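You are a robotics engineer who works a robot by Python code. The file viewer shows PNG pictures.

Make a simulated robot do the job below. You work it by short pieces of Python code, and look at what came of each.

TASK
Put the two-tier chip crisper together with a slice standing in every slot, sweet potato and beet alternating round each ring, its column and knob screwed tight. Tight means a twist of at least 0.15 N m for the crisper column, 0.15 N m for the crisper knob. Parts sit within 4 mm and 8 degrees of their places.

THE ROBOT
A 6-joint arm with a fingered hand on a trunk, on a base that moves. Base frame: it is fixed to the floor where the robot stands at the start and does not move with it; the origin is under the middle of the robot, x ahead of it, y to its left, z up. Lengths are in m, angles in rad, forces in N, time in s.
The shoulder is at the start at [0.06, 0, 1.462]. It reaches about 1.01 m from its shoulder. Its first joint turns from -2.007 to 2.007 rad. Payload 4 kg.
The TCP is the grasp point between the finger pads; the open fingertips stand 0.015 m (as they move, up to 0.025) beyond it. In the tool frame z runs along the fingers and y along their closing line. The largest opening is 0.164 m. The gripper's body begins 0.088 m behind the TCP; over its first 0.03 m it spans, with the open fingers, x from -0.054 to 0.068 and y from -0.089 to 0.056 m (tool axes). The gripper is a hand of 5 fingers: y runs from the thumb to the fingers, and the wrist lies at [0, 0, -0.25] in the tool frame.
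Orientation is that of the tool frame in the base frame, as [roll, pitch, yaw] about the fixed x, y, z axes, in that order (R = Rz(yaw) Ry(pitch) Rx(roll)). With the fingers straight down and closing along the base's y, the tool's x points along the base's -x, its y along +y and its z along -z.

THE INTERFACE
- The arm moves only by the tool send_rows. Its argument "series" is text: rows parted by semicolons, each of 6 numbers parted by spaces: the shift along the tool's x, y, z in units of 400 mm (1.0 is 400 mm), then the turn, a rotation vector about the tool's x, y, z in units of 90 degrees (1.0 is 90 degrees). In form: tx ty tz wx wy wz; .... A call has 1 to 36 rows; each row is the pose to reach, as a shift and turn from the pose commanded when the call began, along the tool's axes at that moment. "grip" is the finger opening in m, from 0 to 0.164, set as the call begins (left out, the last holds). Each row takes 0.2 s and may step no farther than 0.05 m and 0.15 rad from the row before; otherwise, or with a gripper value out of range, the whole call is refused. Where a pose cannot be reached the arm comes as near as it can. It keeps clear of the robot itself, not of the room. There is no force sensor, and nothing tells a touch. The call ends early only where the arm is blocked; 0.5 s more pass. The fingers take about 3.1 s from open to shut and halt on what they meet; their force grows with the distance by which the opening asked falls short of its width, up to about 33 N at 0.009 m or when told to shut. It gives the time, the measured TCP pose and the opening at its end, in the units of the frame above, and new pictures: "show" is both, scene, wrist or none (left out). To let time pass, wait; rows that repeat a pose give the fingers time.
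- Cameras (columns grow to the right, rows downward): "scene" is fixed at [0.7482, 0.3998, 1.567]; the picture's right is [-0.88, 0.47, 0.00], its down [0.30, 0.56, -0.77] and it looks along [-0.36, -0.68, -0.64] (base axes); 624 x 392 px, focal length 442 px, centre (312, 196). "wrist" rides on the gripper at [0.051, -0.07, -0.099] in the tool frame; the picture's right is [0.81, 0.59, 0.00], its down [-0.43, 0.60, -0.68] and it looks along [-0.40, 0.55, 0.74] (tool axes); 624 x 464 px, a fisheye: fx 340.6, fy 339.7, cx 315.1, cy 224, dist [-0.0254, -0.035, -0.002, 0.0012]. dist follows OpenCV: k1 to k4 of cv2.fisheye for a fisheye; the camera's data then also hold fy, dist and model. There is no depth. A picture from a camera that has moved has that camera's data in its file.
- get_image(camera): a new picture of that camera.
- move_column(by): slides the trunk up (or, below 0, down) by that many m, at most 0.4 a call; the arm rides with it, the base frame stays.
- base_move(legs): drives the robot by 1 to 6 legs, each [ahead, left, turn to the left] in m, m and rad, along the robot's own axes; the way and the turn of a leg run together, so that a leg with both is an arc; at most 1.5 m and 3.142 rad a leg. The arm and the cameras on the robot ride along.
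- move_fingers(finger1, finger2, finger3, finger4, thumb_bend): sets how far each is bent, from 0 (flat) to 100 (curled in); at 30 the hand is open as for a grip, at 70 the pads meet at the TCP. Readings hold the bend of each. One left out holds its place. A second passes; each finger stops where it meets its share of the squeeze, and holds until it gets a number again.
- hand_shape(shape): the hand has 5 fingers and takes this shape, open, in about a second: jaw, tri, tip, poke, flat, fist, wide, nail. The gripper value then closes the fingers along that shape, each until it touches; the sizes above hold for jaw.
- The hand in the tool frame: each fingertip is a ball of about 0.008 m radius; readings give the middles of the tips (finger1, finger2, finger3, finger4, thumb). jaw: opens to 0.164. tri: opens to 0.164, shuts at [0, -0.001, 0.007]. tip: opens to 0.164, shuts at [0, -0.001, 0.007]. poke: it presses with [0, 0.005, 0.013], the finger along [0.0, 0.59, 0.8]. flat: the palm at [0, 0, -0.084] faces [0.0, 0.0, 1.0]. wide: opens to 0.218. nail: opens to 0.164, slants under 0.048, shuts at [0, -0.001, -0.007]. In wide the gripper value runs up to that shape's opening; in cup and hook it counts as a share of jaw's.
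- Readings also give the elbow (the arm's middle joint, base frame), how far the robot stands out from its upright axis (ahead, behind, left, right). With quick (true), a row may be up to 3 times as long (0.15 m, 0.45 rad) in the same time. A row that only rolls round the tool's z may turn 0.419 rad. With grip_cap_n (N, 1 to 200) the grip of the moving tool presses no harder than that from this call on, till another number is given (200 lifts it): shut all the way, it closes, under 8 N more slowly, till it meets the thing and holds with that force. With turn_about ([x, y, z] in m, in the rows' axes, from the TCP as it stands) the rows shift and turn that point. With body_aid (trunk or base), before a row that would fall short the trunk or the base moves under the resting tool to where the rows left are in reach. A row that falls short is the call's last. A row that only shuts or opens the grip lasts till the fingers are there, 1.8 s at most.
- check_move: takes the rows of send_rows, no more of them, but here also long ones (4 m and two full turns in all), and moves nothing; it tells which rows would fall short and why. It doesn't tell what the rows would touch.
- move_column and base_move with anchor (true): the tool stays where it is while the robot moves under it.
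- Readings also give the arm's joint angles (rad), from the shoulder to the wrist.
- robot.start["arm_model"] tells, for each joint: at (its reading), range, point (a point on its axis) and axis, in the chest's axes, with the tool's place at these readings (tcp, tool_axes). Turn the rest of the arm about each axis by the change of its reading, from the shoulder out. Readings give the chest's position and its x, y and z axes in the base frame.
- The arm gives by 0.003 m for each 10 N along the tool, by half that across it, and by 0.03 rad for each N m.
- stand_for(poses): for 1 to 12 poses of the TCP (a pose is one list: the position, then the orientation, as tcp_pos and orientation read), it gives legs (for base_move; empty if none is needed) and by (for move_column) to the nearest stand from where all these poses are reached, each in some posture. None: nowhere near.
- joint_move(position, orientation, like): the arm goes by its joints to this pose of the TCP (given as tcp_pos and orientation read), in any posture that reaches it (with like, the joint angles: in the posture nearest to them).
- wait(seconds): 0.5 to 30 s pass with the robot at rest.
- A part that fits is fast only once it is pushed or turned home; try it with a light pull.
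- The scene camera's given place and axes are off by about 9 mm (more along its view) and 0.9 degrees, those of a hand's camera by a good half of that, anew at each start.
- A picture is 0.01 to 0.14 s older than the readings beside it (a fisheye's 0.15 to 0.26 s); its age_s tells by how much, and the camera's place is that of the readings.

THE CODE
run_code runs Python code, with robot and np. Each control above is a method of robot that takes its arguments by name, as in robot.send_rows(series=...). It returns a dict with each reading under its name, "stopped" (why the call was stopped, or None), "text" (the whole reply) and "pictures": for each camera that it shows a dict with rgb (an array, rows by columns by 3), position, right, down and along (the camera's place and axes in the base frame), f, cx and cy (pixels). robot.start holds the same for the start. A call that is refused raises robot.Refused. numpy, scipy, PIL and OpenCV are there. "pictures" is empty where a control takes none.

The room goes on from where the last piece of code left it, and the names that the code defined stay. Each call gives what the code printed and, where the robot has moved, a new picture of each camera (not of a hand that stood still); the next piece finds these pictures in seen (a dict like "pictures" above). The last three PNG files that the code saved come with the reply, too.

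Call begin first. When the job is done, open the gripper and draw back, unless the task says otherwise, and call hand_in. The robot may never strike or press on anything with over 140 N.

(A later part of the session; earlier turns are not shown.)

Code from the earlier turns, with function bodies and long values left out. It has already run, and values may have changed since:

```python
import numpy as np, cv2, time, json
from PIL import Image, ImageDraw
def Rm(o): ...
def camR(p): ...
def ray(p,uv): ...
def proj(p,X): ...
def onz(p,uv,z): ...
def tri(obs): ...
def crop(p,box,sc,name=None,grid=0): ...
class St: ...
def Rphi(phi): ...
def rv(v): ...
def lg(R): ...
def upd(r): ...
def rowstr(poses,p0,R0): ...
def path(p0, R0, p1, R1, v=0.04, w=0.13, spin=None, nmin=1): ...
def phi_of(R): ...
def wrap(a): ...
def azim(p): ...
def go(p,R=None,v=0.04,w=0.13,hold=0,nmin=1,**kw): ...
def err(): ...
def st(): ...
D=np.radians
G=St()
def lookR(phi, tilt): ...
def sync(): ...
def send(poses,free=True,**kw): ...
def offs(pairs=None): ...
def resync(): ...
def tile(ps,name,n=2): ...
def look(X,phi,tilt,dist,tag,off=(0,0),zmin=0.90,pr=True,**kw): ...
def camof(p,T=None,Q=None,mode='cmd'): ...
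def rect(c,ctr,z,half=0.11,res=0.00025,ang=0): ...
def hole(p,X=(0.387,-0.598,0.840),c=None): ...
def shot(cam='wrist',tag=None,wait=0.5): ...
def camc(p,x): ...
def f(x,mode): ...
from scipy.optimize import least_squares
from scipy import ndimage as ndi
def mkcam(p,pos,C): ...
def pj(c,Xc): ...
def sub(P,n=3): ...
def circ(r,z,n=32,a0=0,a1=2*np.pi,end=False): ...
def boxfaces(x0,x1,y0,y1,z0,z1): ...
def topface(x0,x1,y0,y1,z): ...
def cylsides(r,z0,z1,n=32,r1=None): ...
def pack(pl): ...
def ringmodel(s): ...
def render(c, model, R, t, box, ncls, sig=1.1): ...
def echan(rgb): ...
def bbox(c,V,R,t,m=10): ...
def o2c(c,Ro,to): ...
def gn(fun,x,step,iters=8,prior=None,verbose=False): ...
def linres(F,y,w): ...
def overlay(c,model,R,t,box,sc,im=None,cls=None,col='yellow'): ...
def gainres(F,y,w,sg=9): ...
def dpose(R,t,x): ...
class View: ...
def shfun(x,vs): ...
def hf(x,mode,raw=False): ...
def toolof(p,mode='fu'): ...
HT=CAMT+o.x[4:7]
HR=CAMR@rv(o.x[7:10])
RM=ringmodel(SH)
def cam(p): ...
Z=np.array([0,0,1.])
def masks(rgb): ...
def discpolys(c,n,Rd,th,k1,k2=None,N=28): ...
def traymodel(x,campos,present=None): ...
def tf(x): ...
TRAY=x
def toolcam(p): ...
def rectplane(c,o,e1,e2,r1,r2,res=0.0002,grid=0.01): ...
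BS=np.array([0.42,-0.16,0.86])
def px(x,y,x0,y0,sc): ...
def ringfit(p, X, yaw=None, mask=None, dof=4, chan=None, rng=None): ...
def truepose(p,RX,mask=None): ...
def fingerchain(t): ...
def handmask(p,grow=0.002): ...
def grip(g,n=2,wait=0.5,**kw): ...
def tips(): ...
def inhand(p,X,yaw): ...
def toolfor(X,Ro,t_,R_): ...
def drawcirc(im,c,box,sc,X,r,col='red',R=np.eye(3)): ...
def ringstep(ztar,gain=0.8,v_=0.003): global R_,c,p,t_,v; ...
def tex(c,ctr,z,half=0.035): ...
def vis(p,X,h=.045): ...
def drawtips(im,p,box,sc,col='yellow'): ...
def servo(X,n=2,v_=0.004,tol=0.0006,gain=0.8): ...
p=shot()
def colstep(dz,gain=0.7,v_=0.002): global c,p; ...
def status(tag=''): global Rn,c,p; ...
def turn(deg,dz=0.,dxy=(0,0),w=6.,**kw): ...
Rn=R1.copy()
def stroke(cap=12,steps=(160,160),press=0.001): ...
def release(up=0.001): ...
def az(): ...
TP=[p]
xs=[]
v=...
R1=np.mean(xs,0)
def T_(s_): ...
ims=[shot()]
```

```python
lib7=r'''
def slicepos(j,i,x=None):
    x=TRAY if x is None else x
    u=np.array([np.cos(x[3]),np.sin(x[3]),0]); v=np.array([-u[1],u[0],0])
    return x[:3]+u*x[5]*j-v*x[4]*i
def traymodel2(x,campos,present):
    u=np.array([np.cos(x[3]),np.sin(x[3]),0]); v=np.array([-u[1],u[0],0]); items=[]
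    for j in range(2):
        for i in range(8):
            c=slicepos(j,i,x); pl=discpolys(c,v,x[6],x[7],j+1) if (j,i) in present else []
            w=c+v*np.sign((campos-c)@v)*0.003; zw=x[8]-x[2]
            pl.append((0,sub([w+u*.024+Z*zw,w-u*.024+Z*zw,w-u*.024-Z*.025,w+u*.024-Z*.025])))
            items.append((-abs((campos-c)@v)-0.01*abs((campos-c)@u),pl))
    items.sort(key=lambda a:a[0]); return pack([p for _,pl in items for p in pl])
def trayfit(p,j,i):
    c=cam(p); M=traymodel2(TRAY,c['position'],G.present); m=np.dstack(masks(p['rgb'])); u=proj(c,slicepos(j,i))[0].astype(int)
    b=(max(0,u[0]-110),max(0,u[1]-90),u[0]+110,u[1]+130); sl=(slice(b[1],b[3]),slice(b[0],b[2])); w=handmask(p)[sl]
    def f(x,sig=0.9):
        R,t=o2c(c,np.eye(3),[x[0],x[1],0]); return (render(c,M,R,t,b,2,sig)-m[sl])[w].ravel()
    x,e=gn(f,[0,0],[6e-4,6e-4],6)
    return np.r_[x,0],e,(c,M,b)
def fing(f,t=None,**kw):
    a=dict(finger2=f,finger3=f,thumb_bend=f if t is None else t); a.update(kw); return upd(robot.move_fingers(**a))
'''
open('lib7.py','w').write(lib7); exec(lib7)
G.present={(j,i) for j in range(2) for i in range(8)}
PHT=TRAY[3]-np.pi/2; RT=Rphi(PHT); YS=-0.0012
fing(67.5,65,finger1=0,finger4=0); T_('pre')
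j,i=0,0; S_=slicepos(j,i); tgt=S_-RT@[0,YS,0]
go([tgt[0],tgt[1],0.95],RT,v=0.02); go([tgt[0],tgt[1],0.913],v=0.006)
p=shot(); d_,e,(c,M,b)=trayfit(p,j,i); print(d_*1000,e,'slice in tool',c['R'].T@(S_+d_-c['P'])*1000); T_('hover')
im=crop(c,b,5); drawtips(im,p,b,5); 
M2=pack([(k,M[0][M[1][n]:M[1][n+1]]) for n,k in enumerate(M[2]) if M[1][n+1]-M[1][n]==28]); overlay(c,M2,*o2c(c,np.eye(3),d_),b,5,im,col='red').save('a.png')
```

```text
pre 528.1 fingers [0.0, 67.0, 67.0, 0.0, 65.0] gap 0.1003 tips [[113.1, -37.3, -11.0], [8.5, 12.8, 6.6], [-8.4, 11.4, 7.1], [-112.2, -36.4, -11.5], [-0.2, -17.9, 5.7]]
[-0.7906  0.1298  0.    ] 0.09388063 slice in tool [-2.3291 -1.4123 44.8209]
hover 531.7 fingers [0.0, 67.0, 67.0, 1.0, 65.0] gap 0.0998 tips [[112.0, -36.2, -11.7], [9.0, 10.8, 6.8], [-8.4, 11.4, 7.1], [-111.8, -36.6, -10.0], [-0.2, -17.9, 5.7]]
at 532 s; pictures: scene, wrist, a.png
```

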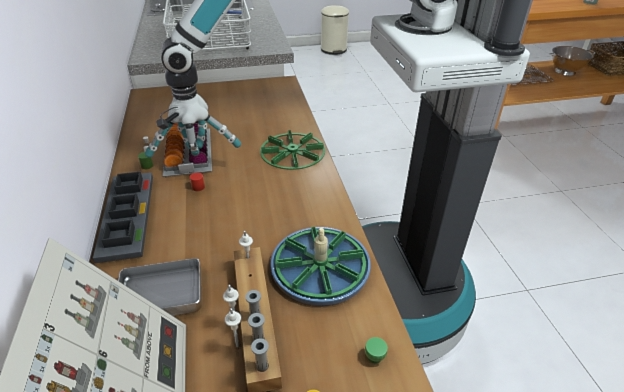

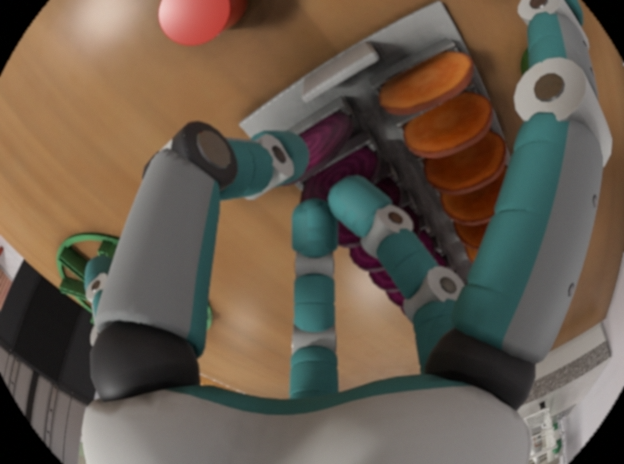

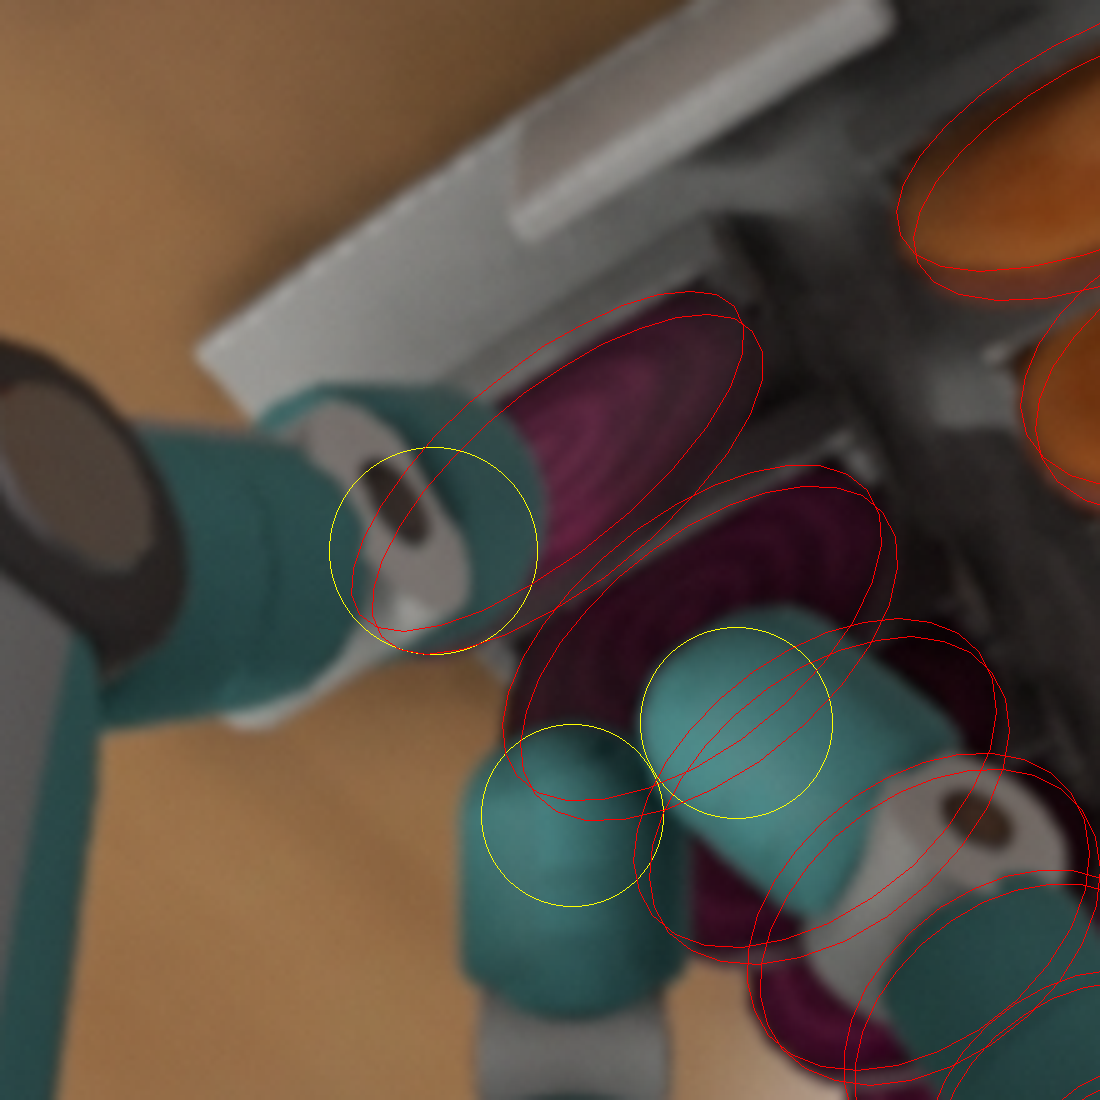

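```python
def align(p,j,i,zt,gain=1.0):
    d_,e,(c,M,b)=trayfit(p,j,i); s_=c['R'].T@(slicepos(j,i)+d_-c['P'])
    print('tray',(d_[:2]*1000).round(1),'e %.3f'%e,'slice in tool',(s_*1000).round(1))
    dd=s_-[0,YS,zt]; dd[:2]*=gain
    return c['R']@dd,s_,d_,e
dd,*_=align(p,j,i,0.040); go(G.cp+dd,v=0.003); p=shot()
dd,*_=align(p,j,i,0.022,0.7); go(G.cp+dd,v=0.004); p=shot()
dd,s_,*_=align(p,j,i,0.022); T_('down'); st()
b=(210,70,430,290); im=crop(p,b,5); drawtips(im,p,b,5); im.save('a.png')
```

```text
tray [-0.8  0.1] e 0.094 slice in tool [-2.3 -1.4 44.8]
tray [-0.6  0. ] e 0.094 slice in tool [ 0.3 -0.9 39. ]
tray [-0.4  0.2] e 0.102 slice in tool [-0.2 -0.8 23.4]
down 534.7 fingers [0.0, 67.0, 67.0, 1.0, 65.0] gap 0.0998 tips [[112.0, -36.2, -11.7], [9.0, 10.8, 6.8], [-8.4, 11.4, 7.1], [-111.8, -36.6, -10.0], [-0.2, -17.9, 5.7]]
t 534.7 p [ 0.5572 -0.6427  0.8925] phi -105.6 e_mm [ 1.6 -0.4  1.3] e_deg [0.05 0.05 0.24] gap 0.0998 q [-0.04  1.07  0.    1.38  0.    0.7   1.6 ]
at 535 s; pictures: scene, wrist, a.png
```

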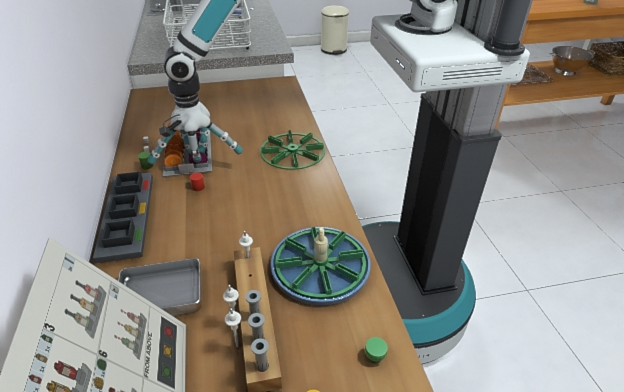

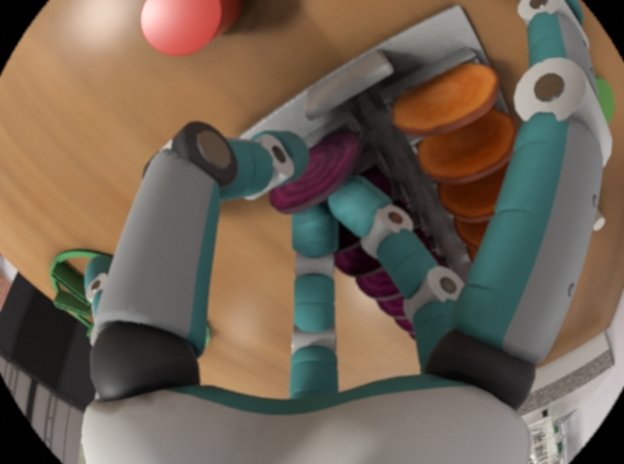

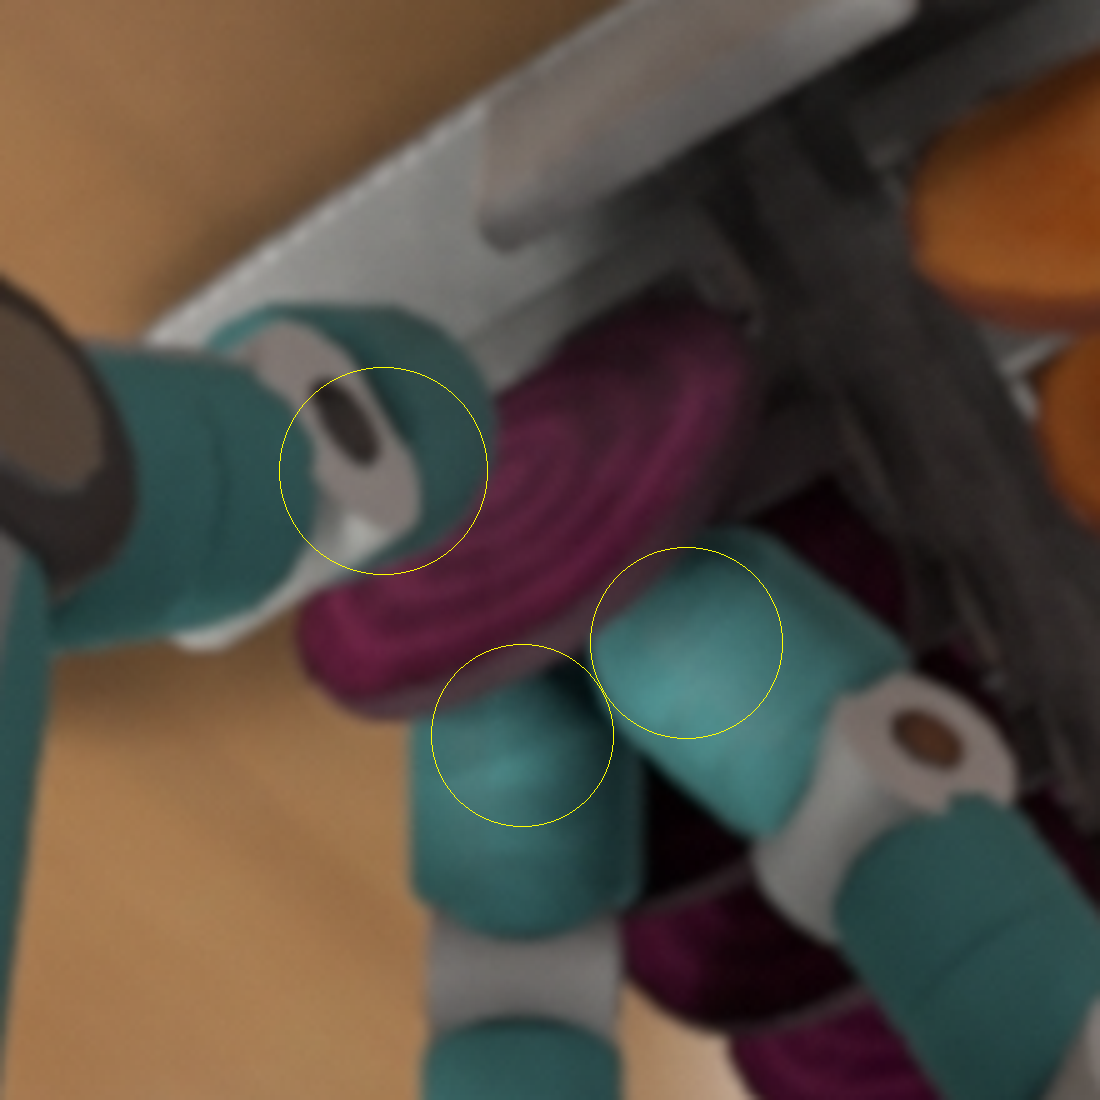

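```python
lib8=r'''
def discmodel(Rd=0.024,th=0.003):
    return pack(discpolys(np.zeros(3),np.array([0,1.,0]),Rd,th,1,N=32))
DM=discmodel(0.0242,0.0032)
def slicemask(p,j):
    a=p['rgb'].astype(np.float32)+2; S_=a.sum(-1); r,g,b=a[...,0]/S_,a[...,1]/S_,a[...,2]/S_
    return masks(p['rgb'])[j]
def thumbmask(p):
    q=dict(p); a=p['rgb'].astype(float); c=mkcam(p,HT,HR); m=np.ones(464*624,bool)
    ch=fingerchain(p['tips'][4])
    for (a_,b_),rad in zip(zip(ch[:-1],ch[1:]),(.012,.0108,.0105)):
        for s_ in np.linspace(0,1,9):
            v=a_+(b_-a_)*s_-HT; d=np.linalg.norm(v); m&=G.rays@(v/d)<np.sqrt(1-(rad/d)**2)
    return m.reshape(464,624)
def spose(x):
    # x: centre x, plane y at the pinch, centre z, lean about x, yaw about z (tool frame)
    R=rv([x[3],0,x[4]]); return R,np.array([0,x[1],.007])+R@np.array([x[0],0,x[2]-.007])
def slicefit(p,j,x0,sd=(.002,.0008,.0015,.1,.1),wgt=2.0):
    tc=mkcam(p,HT,HR); m=slicemask(p,j); R,t=spose(x0); b=bbox(tc,DM[0],*o2c(tc,R,t),25); sl=(slice(b[1],b[3]),slice(b[0],b[2]))
    x=np.array(x0,float); tm=thumbmask(p)[sl]
    for sig,grow in((2.0,14),(0.9,5)):
        F=render(tc,DM,*o2c(tc,*spose(x)),b,1)[...,0]; w=tm&ndi.binary_dilation(F>.5,iterations=grow); y=cv2.GaussianBlur(m,(0,0),sig)[sl]
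        f=lambda x:(render(tc,DM,*o2c(tc,*spose(x)),b,1,np.hypot(sig,.5))[...,0]-y)[w]
        x,e=gn(f,x,np.array([3e-4,3e-4,3e-4,.01,.01])*sig,8,prior=lambda x:(x-x0)/np.array(sd)*wgt)
    return x,e,(tc,b,w,m)
def showslice(p,x,aux,sc=6,im=None):
    tc,b,w,m=aux; M=pack([(1,DM[0][DM[1][n]:DM[1][n+1]]) for n in(32,33)])
    return overlay(tc,M,*o2c(tc,*spose(x)),b,sc,im,col='yellow')
def fx(x): return 'x %.1f y %.1f z %.1f lean %.1f yaw %.1f'%(x[0]*1e3,x[1]*1e3,x[2]*1e3,np.degrees(x[3]),np.degrees(x[4]))
def pinchy(p): t=p['tips']; return (t[4,1]+(t[1,1]+t[2,1])/2)/2
'''
open('lib8.py','w').write(lib8); exec(lib8)
go(G.cp+[0,0,-0.0012],v=0.003)
fing(67.5,67); T_('sym')
fing(71); T_('pinch'); p=shot(); dd,s_,*_=align(p,j,i,0.022)
b=(210,70,430,290); im0=crop(p,b,3)
go(G.cp+[0,0,0.014],v=0.003); go(G.cp+[0,0,0.05],v=0.01); p=shot(); T_('up')
G.present.discard((j,i))
x0=np.array([s_[0],pinchy(p),s_[2],0,0]); xs,e,aux=slicefit(p,j,x0); print(fx(x0),'->',fx(xs),e)
showslice(p,xs,aux).save('a.png'); im0.save('b.png')
```

```text
sym 536.2 fingers [0.0, 67.0, 67.0, 1.0, 67.0] gap 0.1007 tips [[112.0, -36.2, -11.7], [9.0, 10.8, 6.8], [-8.4, 11.4, 7.1], [-111.8, -36.6, -10.0], [0.8, -13.8, 6.4]]
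pinch 538.2 fingers [0.0, 69.0, 69.0, 1.0, 69.0] gap 0.1022 tips [[112.0, -36.2, -11.7], [5.6, 7.1, 6.9], [-6.3, 8.0, 6.9], [-111.8, -36.6, -10.0], [0.3, -7.8, 6.1]]
tray [-0.8  0.2] e 0.121 slice in tool [ 0.6 -0.6 21.5]
up 542.7 fingers [0.0, 69.0, 69.0, 1.0, 69.0] gap 0.1015 tips [[112.0, -36.2, -11.7], [5.2, 7.3, 7.0], [-7.2, 6.5, 7.0], [-111.8, -36.6, -10.0], [-0.2, -9.4, 6.9]]
x 0.6 y -1.3 z 21.5 lean 0.0 yaw 0.0 -> x 9.0 y -1.6 z 22.4 lean 2.2 yaw 5.9 0.25119406
at 543 s; pictures: scene, wrist, a.png, b.png
```

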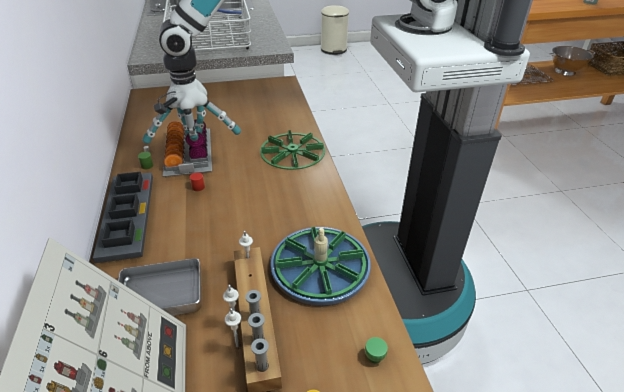

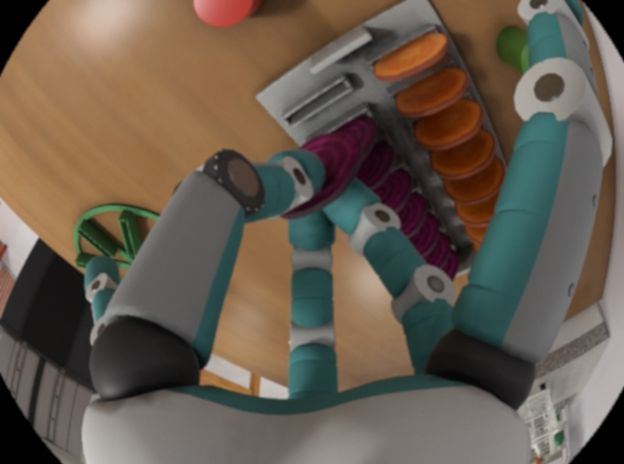

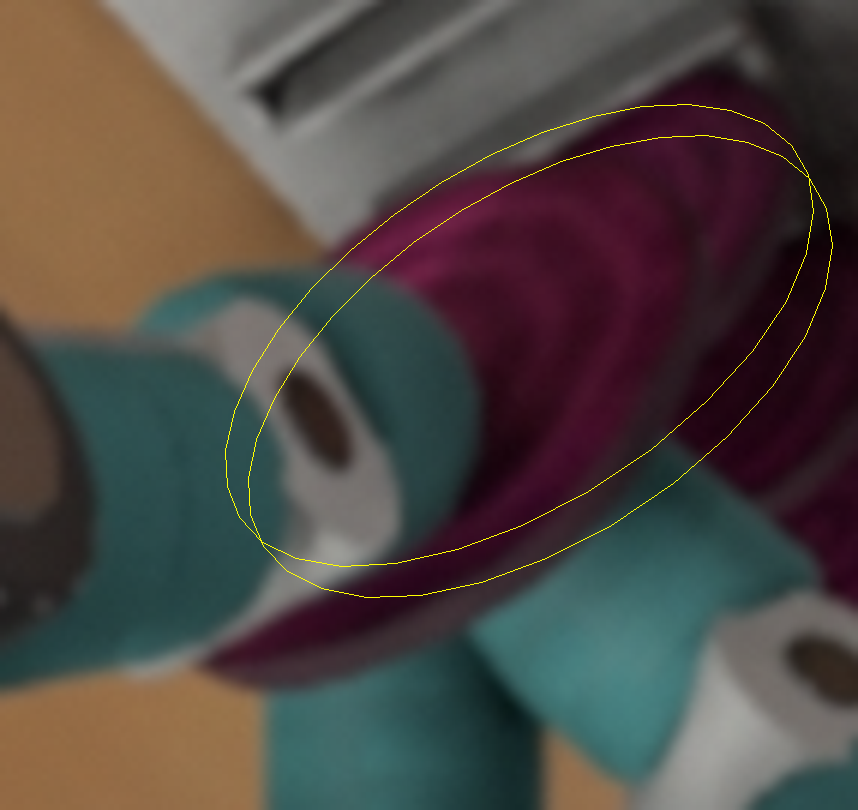

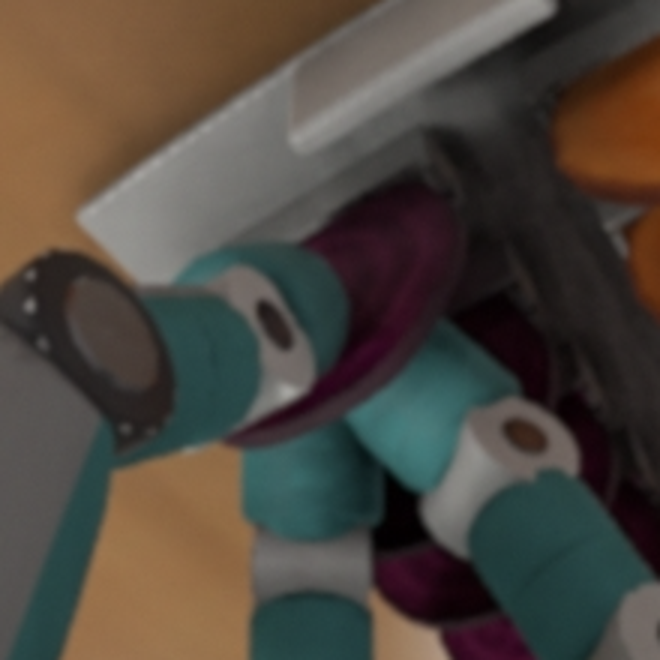

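```python
go([0.50,-0.42,1.0],v=0.03); p=shot(); T_('insp')
x0=np.array([s_[0],pinchy(p),s_[2],0,0]); xs,e,aux=slicefit(p,j,x0); print(fx(x0),'->',fx(xs),e)
xs2,e,aux2=slicefit(p,j,x0,wgt=0.3); print('loose',fx(xs2),e)
tc,b,w,m=aux; sl=(slice(b[1],b[3]),slice(b[0],b[2]))
tile([showslice(p,xs,aux,4.5),Image.fromarray((np.dstack([m[sl],m[sl]*w,w*.4])*255).astype(np.uint8)).resize(showslice(p,xs,aux,4.5).size)],'a.png')
sp=shot('scene',wait=0); u=proj(sp,G.p)[0].astype(int); crop(sp,(u[0]-40,u[1]-50,u[0]+40,u[1]+30),10,'b.png')
```

```text
insp 546.0 fingers [0.0, 69.0, 68.0, 1.0, 70.0] gap 0.1023 tips [[112.0, -36.2, -11.7], [4.3, 7.9, 7.9], [-7.0, 8.5, 6.8], [-111.8, -36.6, -10.0], [0.5, -6.6, 7.0]]
x 0.6 y 0.8 z 21.5 lean 0.0 yaw 0.0 -> x -1.0 y 0.5 z 21.9 lean -1.9 yaw 0.7 0.14386977
loose x -1.5 y 2.0 z 24.7 lean -1.4 yaw 1.1 0.14211501
at 546 s; pictures: scene, wrist, a.png, b.png
```

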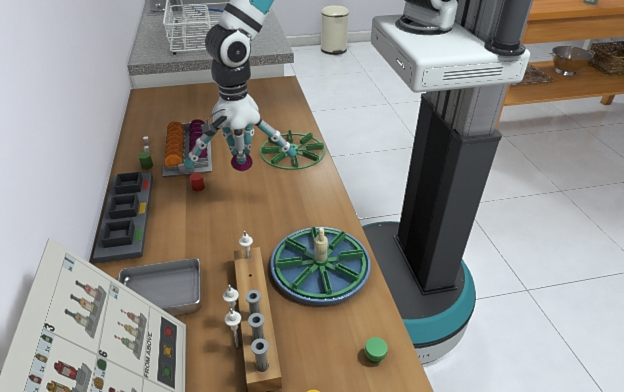

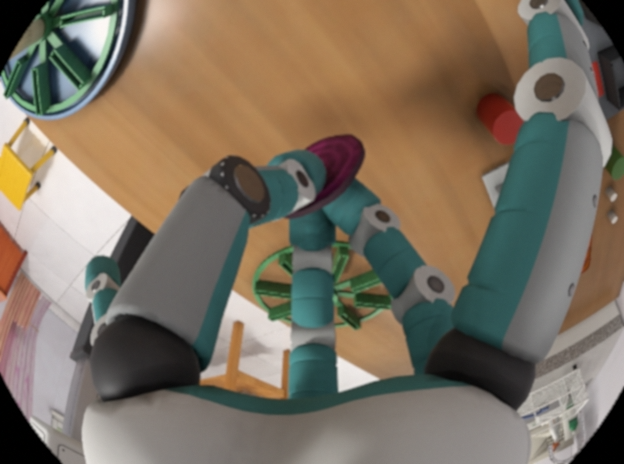

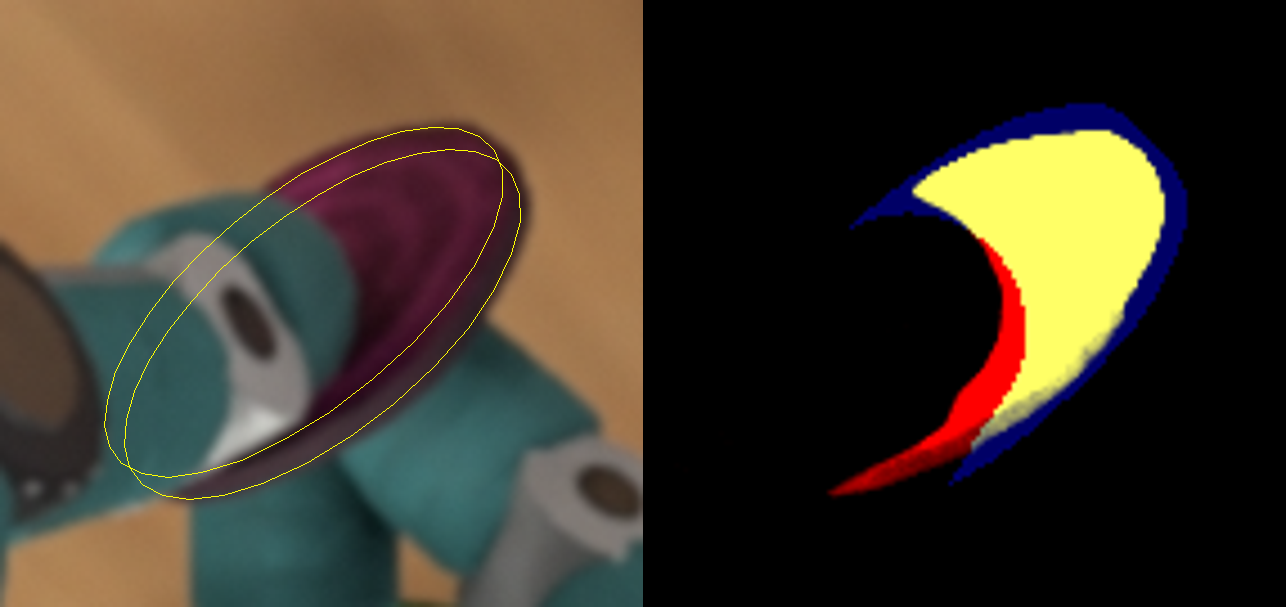

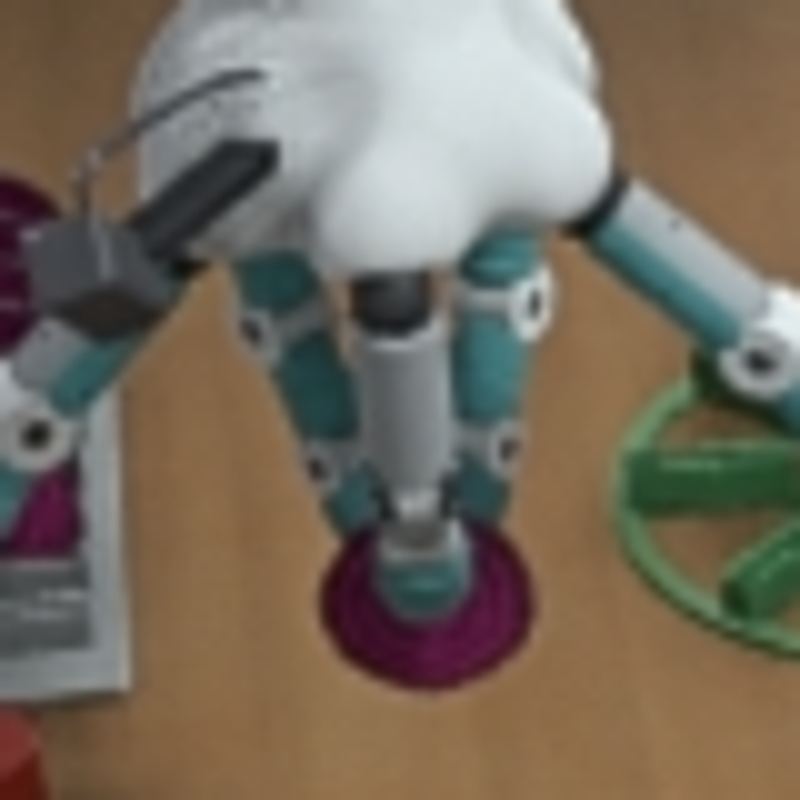

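```python
lib9=r'''
RS=0.0242; TH=0.003
def silh(tc,x,N=72):
    R,t=spose(x); an=np.linspace(0,2*np.pi,N,endpoint=False); e=np.stack([np.cos(an),0*an,np.sin(an)],1)
    return an,e,R,t
def silpts(tc,x,side=None,N=72):
    an,e,R,t=silh(tc,x,N)
    if side is None:
        co=R.T@(tc['position']-t); vis=((co-e*RS)*e).sum(1)>0; side=np.where(vis,-np.sign(co[1]),np.sign(co[1]))
    P=e*RS+np.outer(side,[0,TH/2,0]); Tn=np.stack([-np.sin(an),0*an,np.cos(an)],1)
    uv=proj(tc,P@R.T+t); tv=proj(tc,(P+Tn*1e-4)@R.T+t)-uv; n=np.stack([tv[:,1],-tv[:,0]],1); n/=np.linalg.norm(n,axis=1)[:,None]
    n*=np.sign(((uv-uv.mean(0))*n).sum(1))[:,None]
    return uv,n,side
def isslice(col,j):
    R_,G_,B_=col[...,0]+1,col[...,1]+1,col[...,2]+1; S_=R_+G_+B_
    if j==0: return ((R_-G_)/S_>0.035)&((B_-G_)/S_>-0.005)
    return ((R_-G_)/S_>0.165)&((G_-B_)/S_>0.0)
def edgefit(p,j,x0,xi=None,sd=(.002,.0012,.0007,.1,.1)):
    tc=mkcam(p,HT,HR); img=p['rgb'].astype(np.float32); x=np.array(x0 if xi is None else xi,float); s=np.arange(-14,14.01,.25)
    for rng in(8,5,3,3):
        uv,n,side=silpts(tc,x); Pp=(uv[:,None]+n[:,None]*s[None,:,None]).astype(np.float32); tg=np.stack([-n[:,1],n[:,0]],1)[:,None].astype(np.float32)
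        pr=np.mean([cv2.remap(img,(Pp+tg*k)[...,0],(Pp+tg*k)[...,1],cv2.INTER_LINEAR) for k in(-1,0,1)],0); sl=isslice(pr,j); E=[];I=[]
        for a in range(len(uv)):
            cand=[k for k in range(18,len(s)-20) if abs(s[k])<=rng and sl[a,k] and not sl[a,k+1] and sl[a,k-10:k-2].mean()>.7 and not sl[a,k+6:k+18].any()]
            if not cand: continue
            k=min(cand,key=lambda k:abs(s[k]))
            for rep in range(2):
                ci=pr[a,k-10:k-6].mean(0); co=pr[a,k+9:k+13].mean(0); dv=co-ci
                if dv@dv<150: k=None; break
                al=(pr[a,k-10:k+13]-ci)@dv/(dv@dv); cr=np.where((al[:-1]<.5)&(al[1:]>=.5))[0]
                if len(cr)==0: k=None; break
                q=cr[np.argmin(abs(cr-10))]; ke=k-10+q+(.5-al[q])/(al[q+1]-al[q]); k=int(np.clip(round(ke),12,len(s)-14))
            if k is None: continue
            E.append(uv[a]+n[a]*(s[0]+ke*.25)); I.append(a)
        E=np.array(E); I=np.array(I,int)
        if len(I)<10: return x,99,(tc,E,I)
        def f(x):
            u,_,_=silpts(tc,x,side); return np.r_[((u[I]-E)*n[I]).sum(1)/1.5,(x-x0)/np.array(sd)]
        def loss(z):
            r=np.vstack([z,np.ones_like(z),0*z]); k=len(I); c2=.5; r[0,:k]=c2*np.log1p(z[:k]/c2); r[1,:k]=1/(1+z[:k]/c2); r[2,:k]=-1/c2/(1+z[:k]/c2)**2; return r
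        o=least_squares(f,x,x_scale=sd,loss=loss if rng<8 else 'soft_l1'); x=o.x
    return x,float(np.median(np.abs(o.fun[:len(I)]))*1.5),(tc,E,I)
def showedge(p,x,aux,sc=5,b=(250,105,390,240)):
    tc,E,I=aux; M=pack([(1,DM[0][DM[1][n]:DM[1][n+1]]) for n in(32,33)]); im=overlay(tc,M,*o2c(tc,*spose(x)),b,sc,col='yellow'); d=ImageDraw.Draw(im)
    for q in E:
        u=(q-b[:2]+.5)*sc; d.ellipse([u[0]-2,u[1]-2,u[0]+2,u[1]+2],fill='cyan')
    return im
def sbottom(x):
    R,t=spose(x); return t+R@[0,0,RS]
'''
open('lib9.py','w').write(lib9); exec(lib9)
xs,e,aux=edgefit(p,j,x0); print(fx(xs),e,len(aux[2]),sbottom(xs)*1000)
for sd in[(.002,.003,.0003,.1,.1),(.002,.0005,.003,.1,.1)]:
    x2,e2,_=edgefit(p,j,x0,sd=sd); print(fx(x2),e2,sbottom(x2)*1000)
showedge(p,xs,aux,8).save('a.png')
```

```text
x -0.2 y 0.6 z 21.4 lean 0.5 yaw 2.0 0.38957345531281073 46 [-0.1903  0.2882 45.5714]
x -0.2 y 0.7 z 21.4 lean 0.5 yaw 2.0 0.38423519309756116 [-0.2028  0.3144 45.629 ]
x -0.2 y 0.7 z 21.5 lean 0.5 yaw 2.0 0.3888536572919856 [-0.2158  0.3543 45.7003]
at 546 s; pictures: a.png
```

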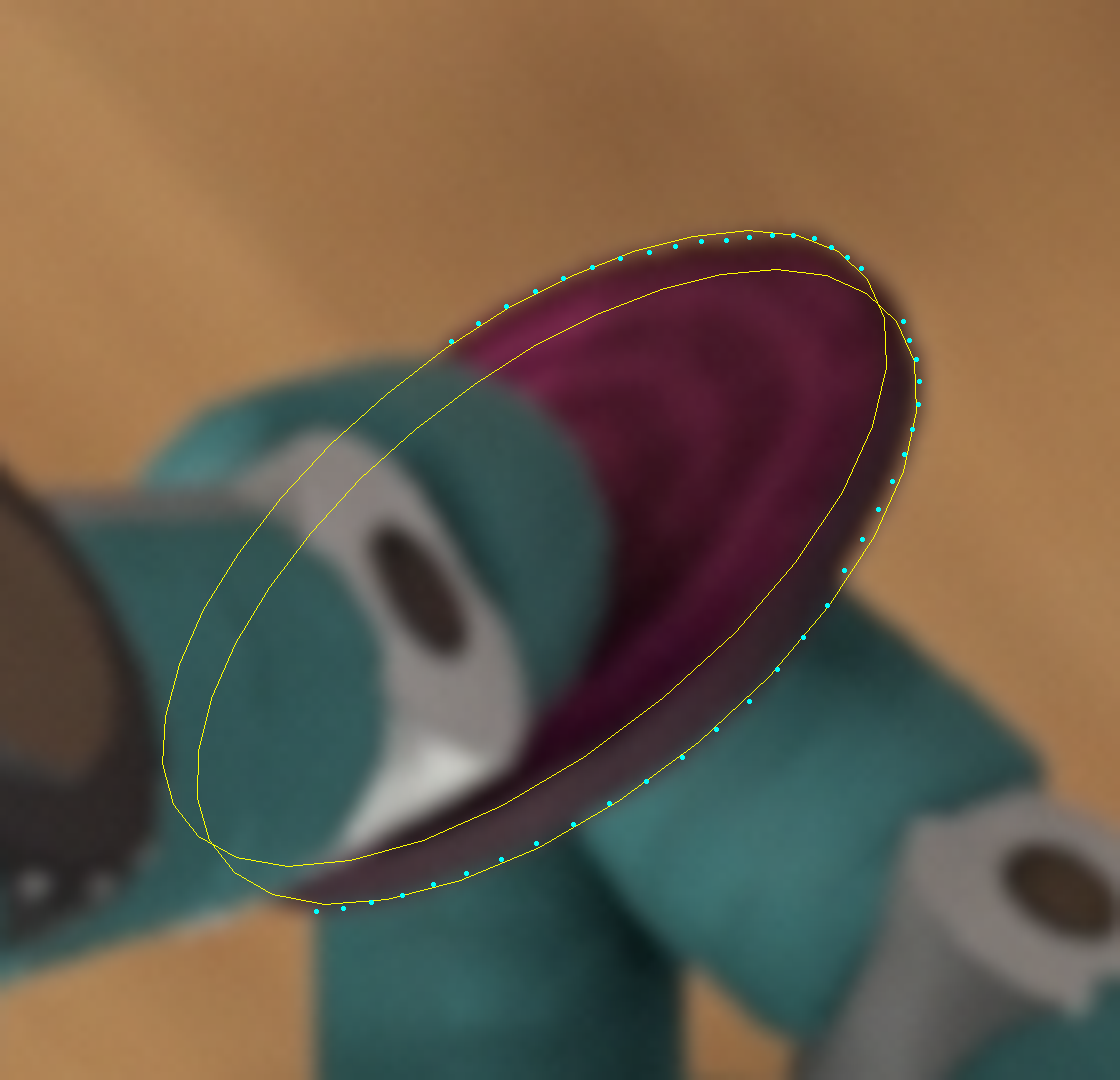

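```python
lib10=r'''
RSL=0.06575
def ringmask(p,RX):
    m=handmask(p); a,b=masks(p['rgb']); m&=~ndi.binary_dilation(ndi.binary_opening((a>.5)|(b>.5),iterations=1),iterations=4)
    c=cam(p); L=np.zeros((464,624),np.uint8)
    for z0,z1,r_ in G.posts:
        P=np.vstack([circ(r_+.001,z0),circ(r_+.001,z1)])+[RX[0],RX[1],0]; cv2.fillConvexPoly(L,cv2.convexHull(proj(c,P).round().astype(np.int32)),1)
    return m&(L==0)
def ringloc(p,RX,sd=(.0015,.0015,.0008,.01)):
    c=cam(p); m=ringmask(p,RX); x=np.array(RX,float); v=View(c,*o2c(c,rv([0,0,x[3]]),x[:3]),m,RM)
    for sig,stp in((2.2,2.5),(1.1,1)):
        f=lambda x:v.res(RM,*o2c(c,rv([0,0,x[3]]),x[:3]),sig=sig)
        x,e=gn(f,x,np.array([3e-4,3e-4,3e-4,.003])*stp,5,prior=lambda x:(x-RX)/np.array(sd)*15)
    v.R,v.t=o2c(c,rv([0,0,x[3]]),x[:3]); return x,e,v
def slotframe(RX,k):
    th=RX[3]+k*np.pi/4; er=np.array([np.cos(th),np.sin(th),0]); et=np.array([-er[1],er[0],0])
    return RX[:3]+er*RSL,np.stack([er,et,Z],1),th
def slottool(RX,k,opt,xs,h,tilt=D(6)):
    # h: height of the slice's lowest point over the ring's underside
    o,F,th=slotframe(RX,k); Rs=Rphi(th-opt*np.pi/2)@rv([0,-opt*tilt,0]); Ri,ti=spose(xs); R=Rs@Ri.T
    return o+Z*(h+RS)-R@ti,R
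def slicerel(p,RX,k,xs):
    c=cam(p); o,F,th=slotframe(RX,k); Ri,ti=spose(xs); ctr=F.T@(c['P']+c['R']@ti-o); n=F.T@c['R']@Ri[:,1]; n*=np.sign(n[1])
    dn=np.array([0,0,-1.])+n*n[2]; dn/=np.linalg.norm(dn); bot=ctr+dn*RS
    return bot,np.degrees([np.arcsin(n[2]),np.arctan2(-n[0],n[1])])
'''
open('lib10.py','w').write(lib10); exec(lib10)
G.posts=[(R1[2]+.0129,R1[2]+.063,.013),(R1[2]+.063,R1[2]+.0933,.0055)]
k,opt=0,1; RX=R1.copy()
def measure(tag):
    global p,xs,Rm_,aux,v,bot,ang
    p=shot(); x0n=np.array([xs[0],pinchy(p),x0[2],0,0]); xs,e,aux=edgefit(p,j,x0n,xs); Rm_,e2,v=ringloc(p,RX); bot,ang=slicerel(p,Rm_,k,xs)
    print(tag,'|',fx(xs),'e %.2f n %d'%(e,len(aux[2])),'| ring',((Rm_-RX)[:3]*1000).round(1),'%.1f e %.1f'%(np.degrees(Rm_[3]-RX[3]),e2),'| bottom r,t,h',(bot*1000).round(1),ang.round(1),'arm',((cam(p)['P']-G.cp)*1000).round(1))
    return e,e2
go([G.cp[0],G.cp[1],1.035],v=0.02)
P,R=slottool(RX,k,opt,xs,0.0205); go([P[0],P[1],1.035],R,v=0.03,w=0.1)
go(P+[0,0,0.02],v=0.02); go(P,v=0.005); measure('hover')
def showins(name=None,b=(215,50,415,250),sc=5):
    im=showedge(p,xs,aux,sc,b); o,F,th=slotframe(Rm_,k); c=cam(p); d=ImageDraw.Draw(im)
    P=sub([(-.026,-.0056,.0165),(.026,-.0056,.0165),(.026,.0056,.0165),(-.026,.0056,.0165)])@F.T+o; uv=(proj(c,P)-b[:2]+.5)*sc; L=[tuple(q) for q in uv]; d.line(L+L[:1],fill='red')
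    if name: im.save(name)
    return im
showins('a.png'); st()
```

```text
hover | x -0.0 y 0.6 z 21.3 lean -0.2 yaw 1.9 e 0.27 n 44 | ring [-0.  -0.3  0.2] 0.1 e 3.9 | bottom r,t,h [ 1.3 -1.  20.8] [-0.6  0.1] arm [ 0.9 -1.1  0.4]
t 553.5 p [ 0.4977 -0.185   0.9256] phi -105.5 e_mm [ 1.1 -2.4  1. ] e_deg [0.03 0.06 0.08] gap 0.1023 q [-0.77  1.06  0.    1.28  0.09  0.88  2.28]
at 554 s; pictures: scene, wrist, a.png
```

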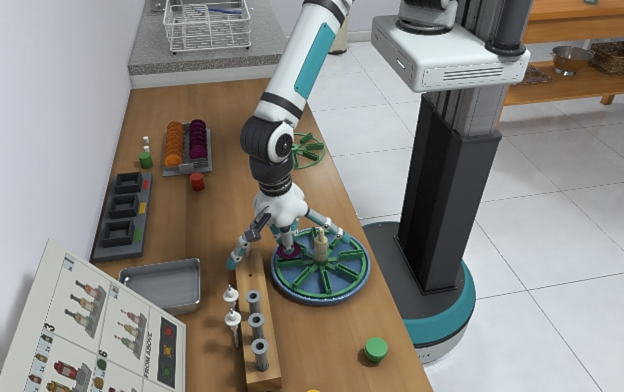

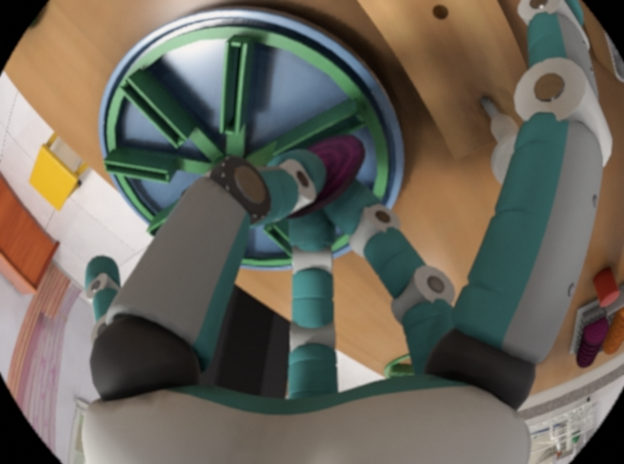

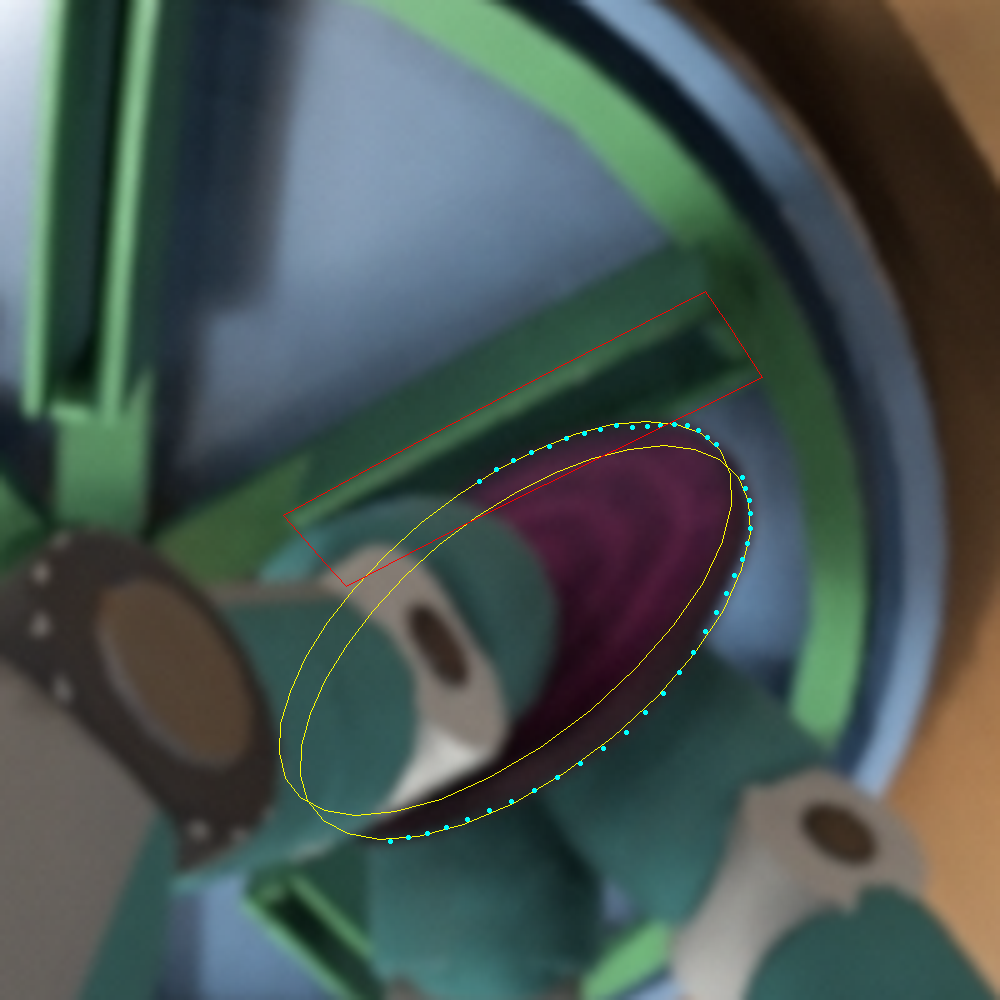

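```python
def corr(h,gain=0.8,v_=0.003):
    o,F,th=slotframe(Rm_,k); d=F@np.array([-bot[0]*gain,-bot[1]*gain,h-bot[2]]); go(G.cp+d,v=v_)
corr(0.018); measure('18')
corr(0.012,0.6); measure('12'); i1=showins(sc=3)
corr(0.006,0.3); measure('6'); i2=showins(sc=3)
tile([i1,i2],'a.png')
```

```text
18 | x -0.1 y 0.5 z 21.1 lean 5.0 yaw 1.6 e 0.44 n 49 | ring [-0.9  0.4  0.2] 0.1 e 3.5 | bottom r,t,h [ 1.3  3.9 18.8] [ 4.7 -0.1] arm [ 1.2 -0.2  0.9]
12 | x -0.2 y 0.5 z 21.4 lean 0.3 yaw 2.4 e 0.40 n 44 | ring [ 0.7 -0.6 -0.1] 0.2 e 3.8 | bottom r,t,h [ 0.1 -0.9 11.2] [-0.1 -0.4] arm [ 2.8 -0.5  0.3]
6 | x 0.1 y 1.1 z 21.3 lean -0.6 yaw -0.4 e 0.51 n 46 | ring [-0.2 -0.1  0.1] 0.1 e 3.7 | bottom r,t,h [-0.1 -2.2  5.6] [-0.7  2.5] arm [ 1.2 -0.3  0. ]
at 559 s; pictures: scene, wrist, a.png
```

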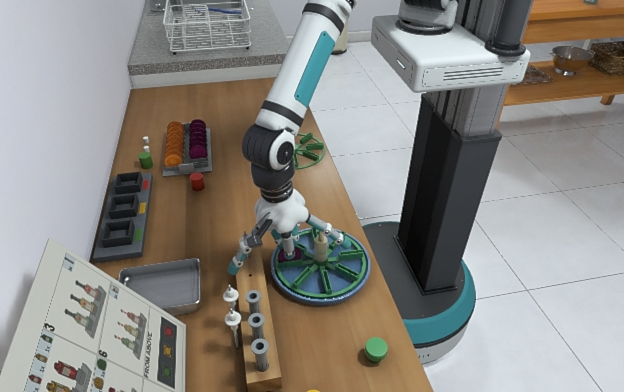

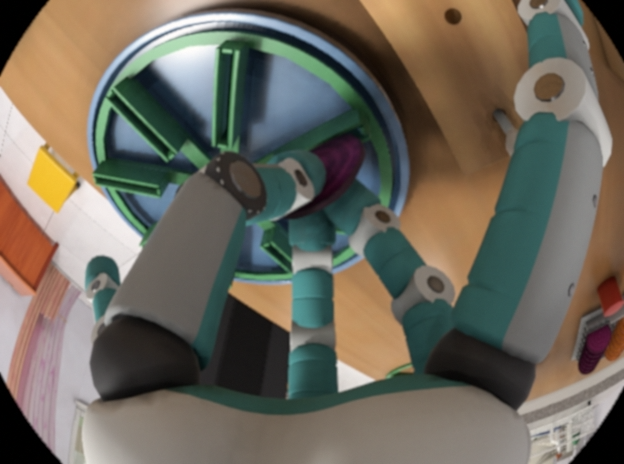

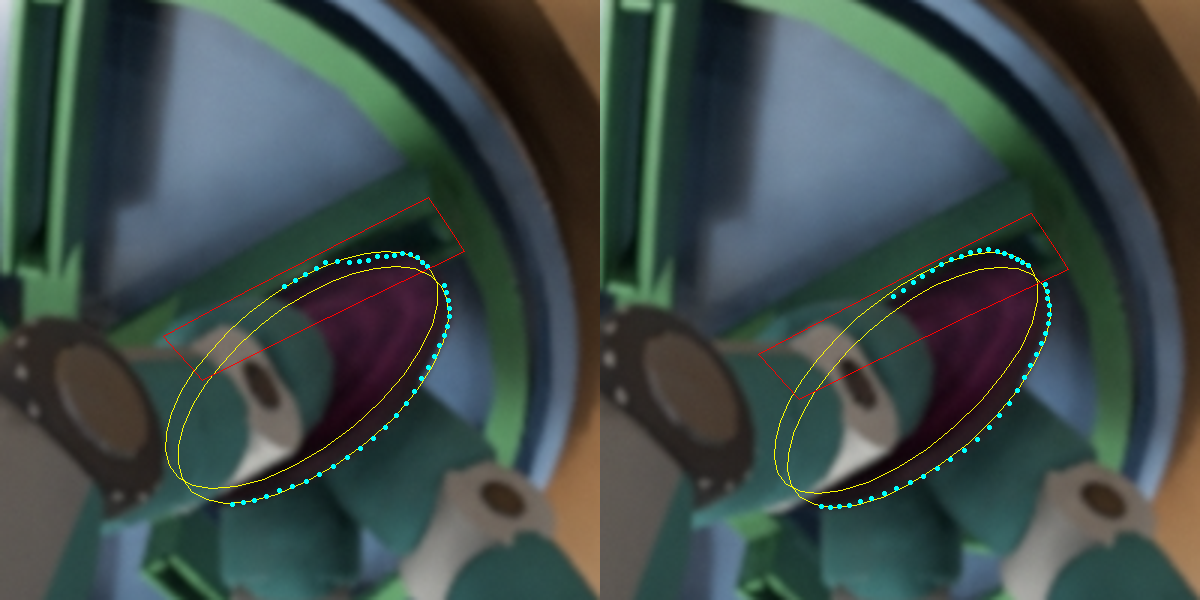

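```python
xh=np.array([-0.0001,0.0006,0.0214,D(0.2),D(2.0)])
def measure(tag):
    global p,xs,Rm_,aux,v,bot,ang
    p=shot(); xs,e,aux=edgefit(p,j,xh,sd=(.002,.0005,.003,.01,.02)); Rm_,e2,v=ringloc(p,RX); bot,ang=slicerel(p,Rm_,k,xh)
    print(tag,'|',fx(xs),'e %.2f n %d'%(e,len(aux[2])),'| ring',((Rm_-RX)[:3]*1000).round(1),'%.1f e %.1f'%(np.degrees(Rm_[3]-RX[3]),e2),'| r,t,h',(bot*1000).round(1),ang.round(1),'arm',((cam(p)['P']-G.cp)*1000).round(1))
    return e,e2
measure('now')
corr(0.004,0.8,0.002); measure('4')
for n in range(3):
    go(G.cp+[0,0,-0.001],v=0.002); measure('-1')
showins('a.png')
```

```text
now | x -0.2 y 0.5 z 21.4 lean 0.3 yaw 1.3 e 0.39 n 38 | ring [-0.1  0.   0.1] 0.1 e 3.6 | r,t,h [-0.4 -1.3  5.5] [-0.2 -0. ] arm [ 1.2 -0.2  0. ]
4 | x 0.1 y 0.5 z 20.4 lean 0.4 yaw 1.3 e 0.54 n 36 | ring [-0.3  0.2 -0.4] 0.1 e 3.7 | r,t,h [ 0.6 -0.3  4.1] [-0.2  0. ] arm [ 1.7 -0.3 -0.4]
-1 | x -0.1 y 0.5 z 21.0 lean 0.3 yaw 1.4 e 0.48 n 35 | ring [-0.1  0.  -0.8] 0.1 e 3.6 | r,t,h [ 0.2 -0.3  3.6] [-0.1  0. ] arm [ 1.4 -0.4 -0.3]
-1 | x -0.3 y 0.5 z 21.1 lean 0.2 yaw 1.7 e 0.44 n 34 | ring [-0.9  0.6 -0.6] 0.1 e 3.7 | r,t,h [ 0.  -0.   3.3] [-0.1 -0. ] arm [0.6 0.5 0.6]
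-1 | x -0.5 y 0.6 z 21.0 lean 0.0 yaw 2.2 e 0.52 n 34 | ring [0.1 0.1 0.5] 0.1 e 4.0 | r,t,h [-0.1  0.3  1.7] [-0.1 -0. ] arm [1.6 0.3 1.1]
at 564 s; pictures: scene, wrist, a.png
```

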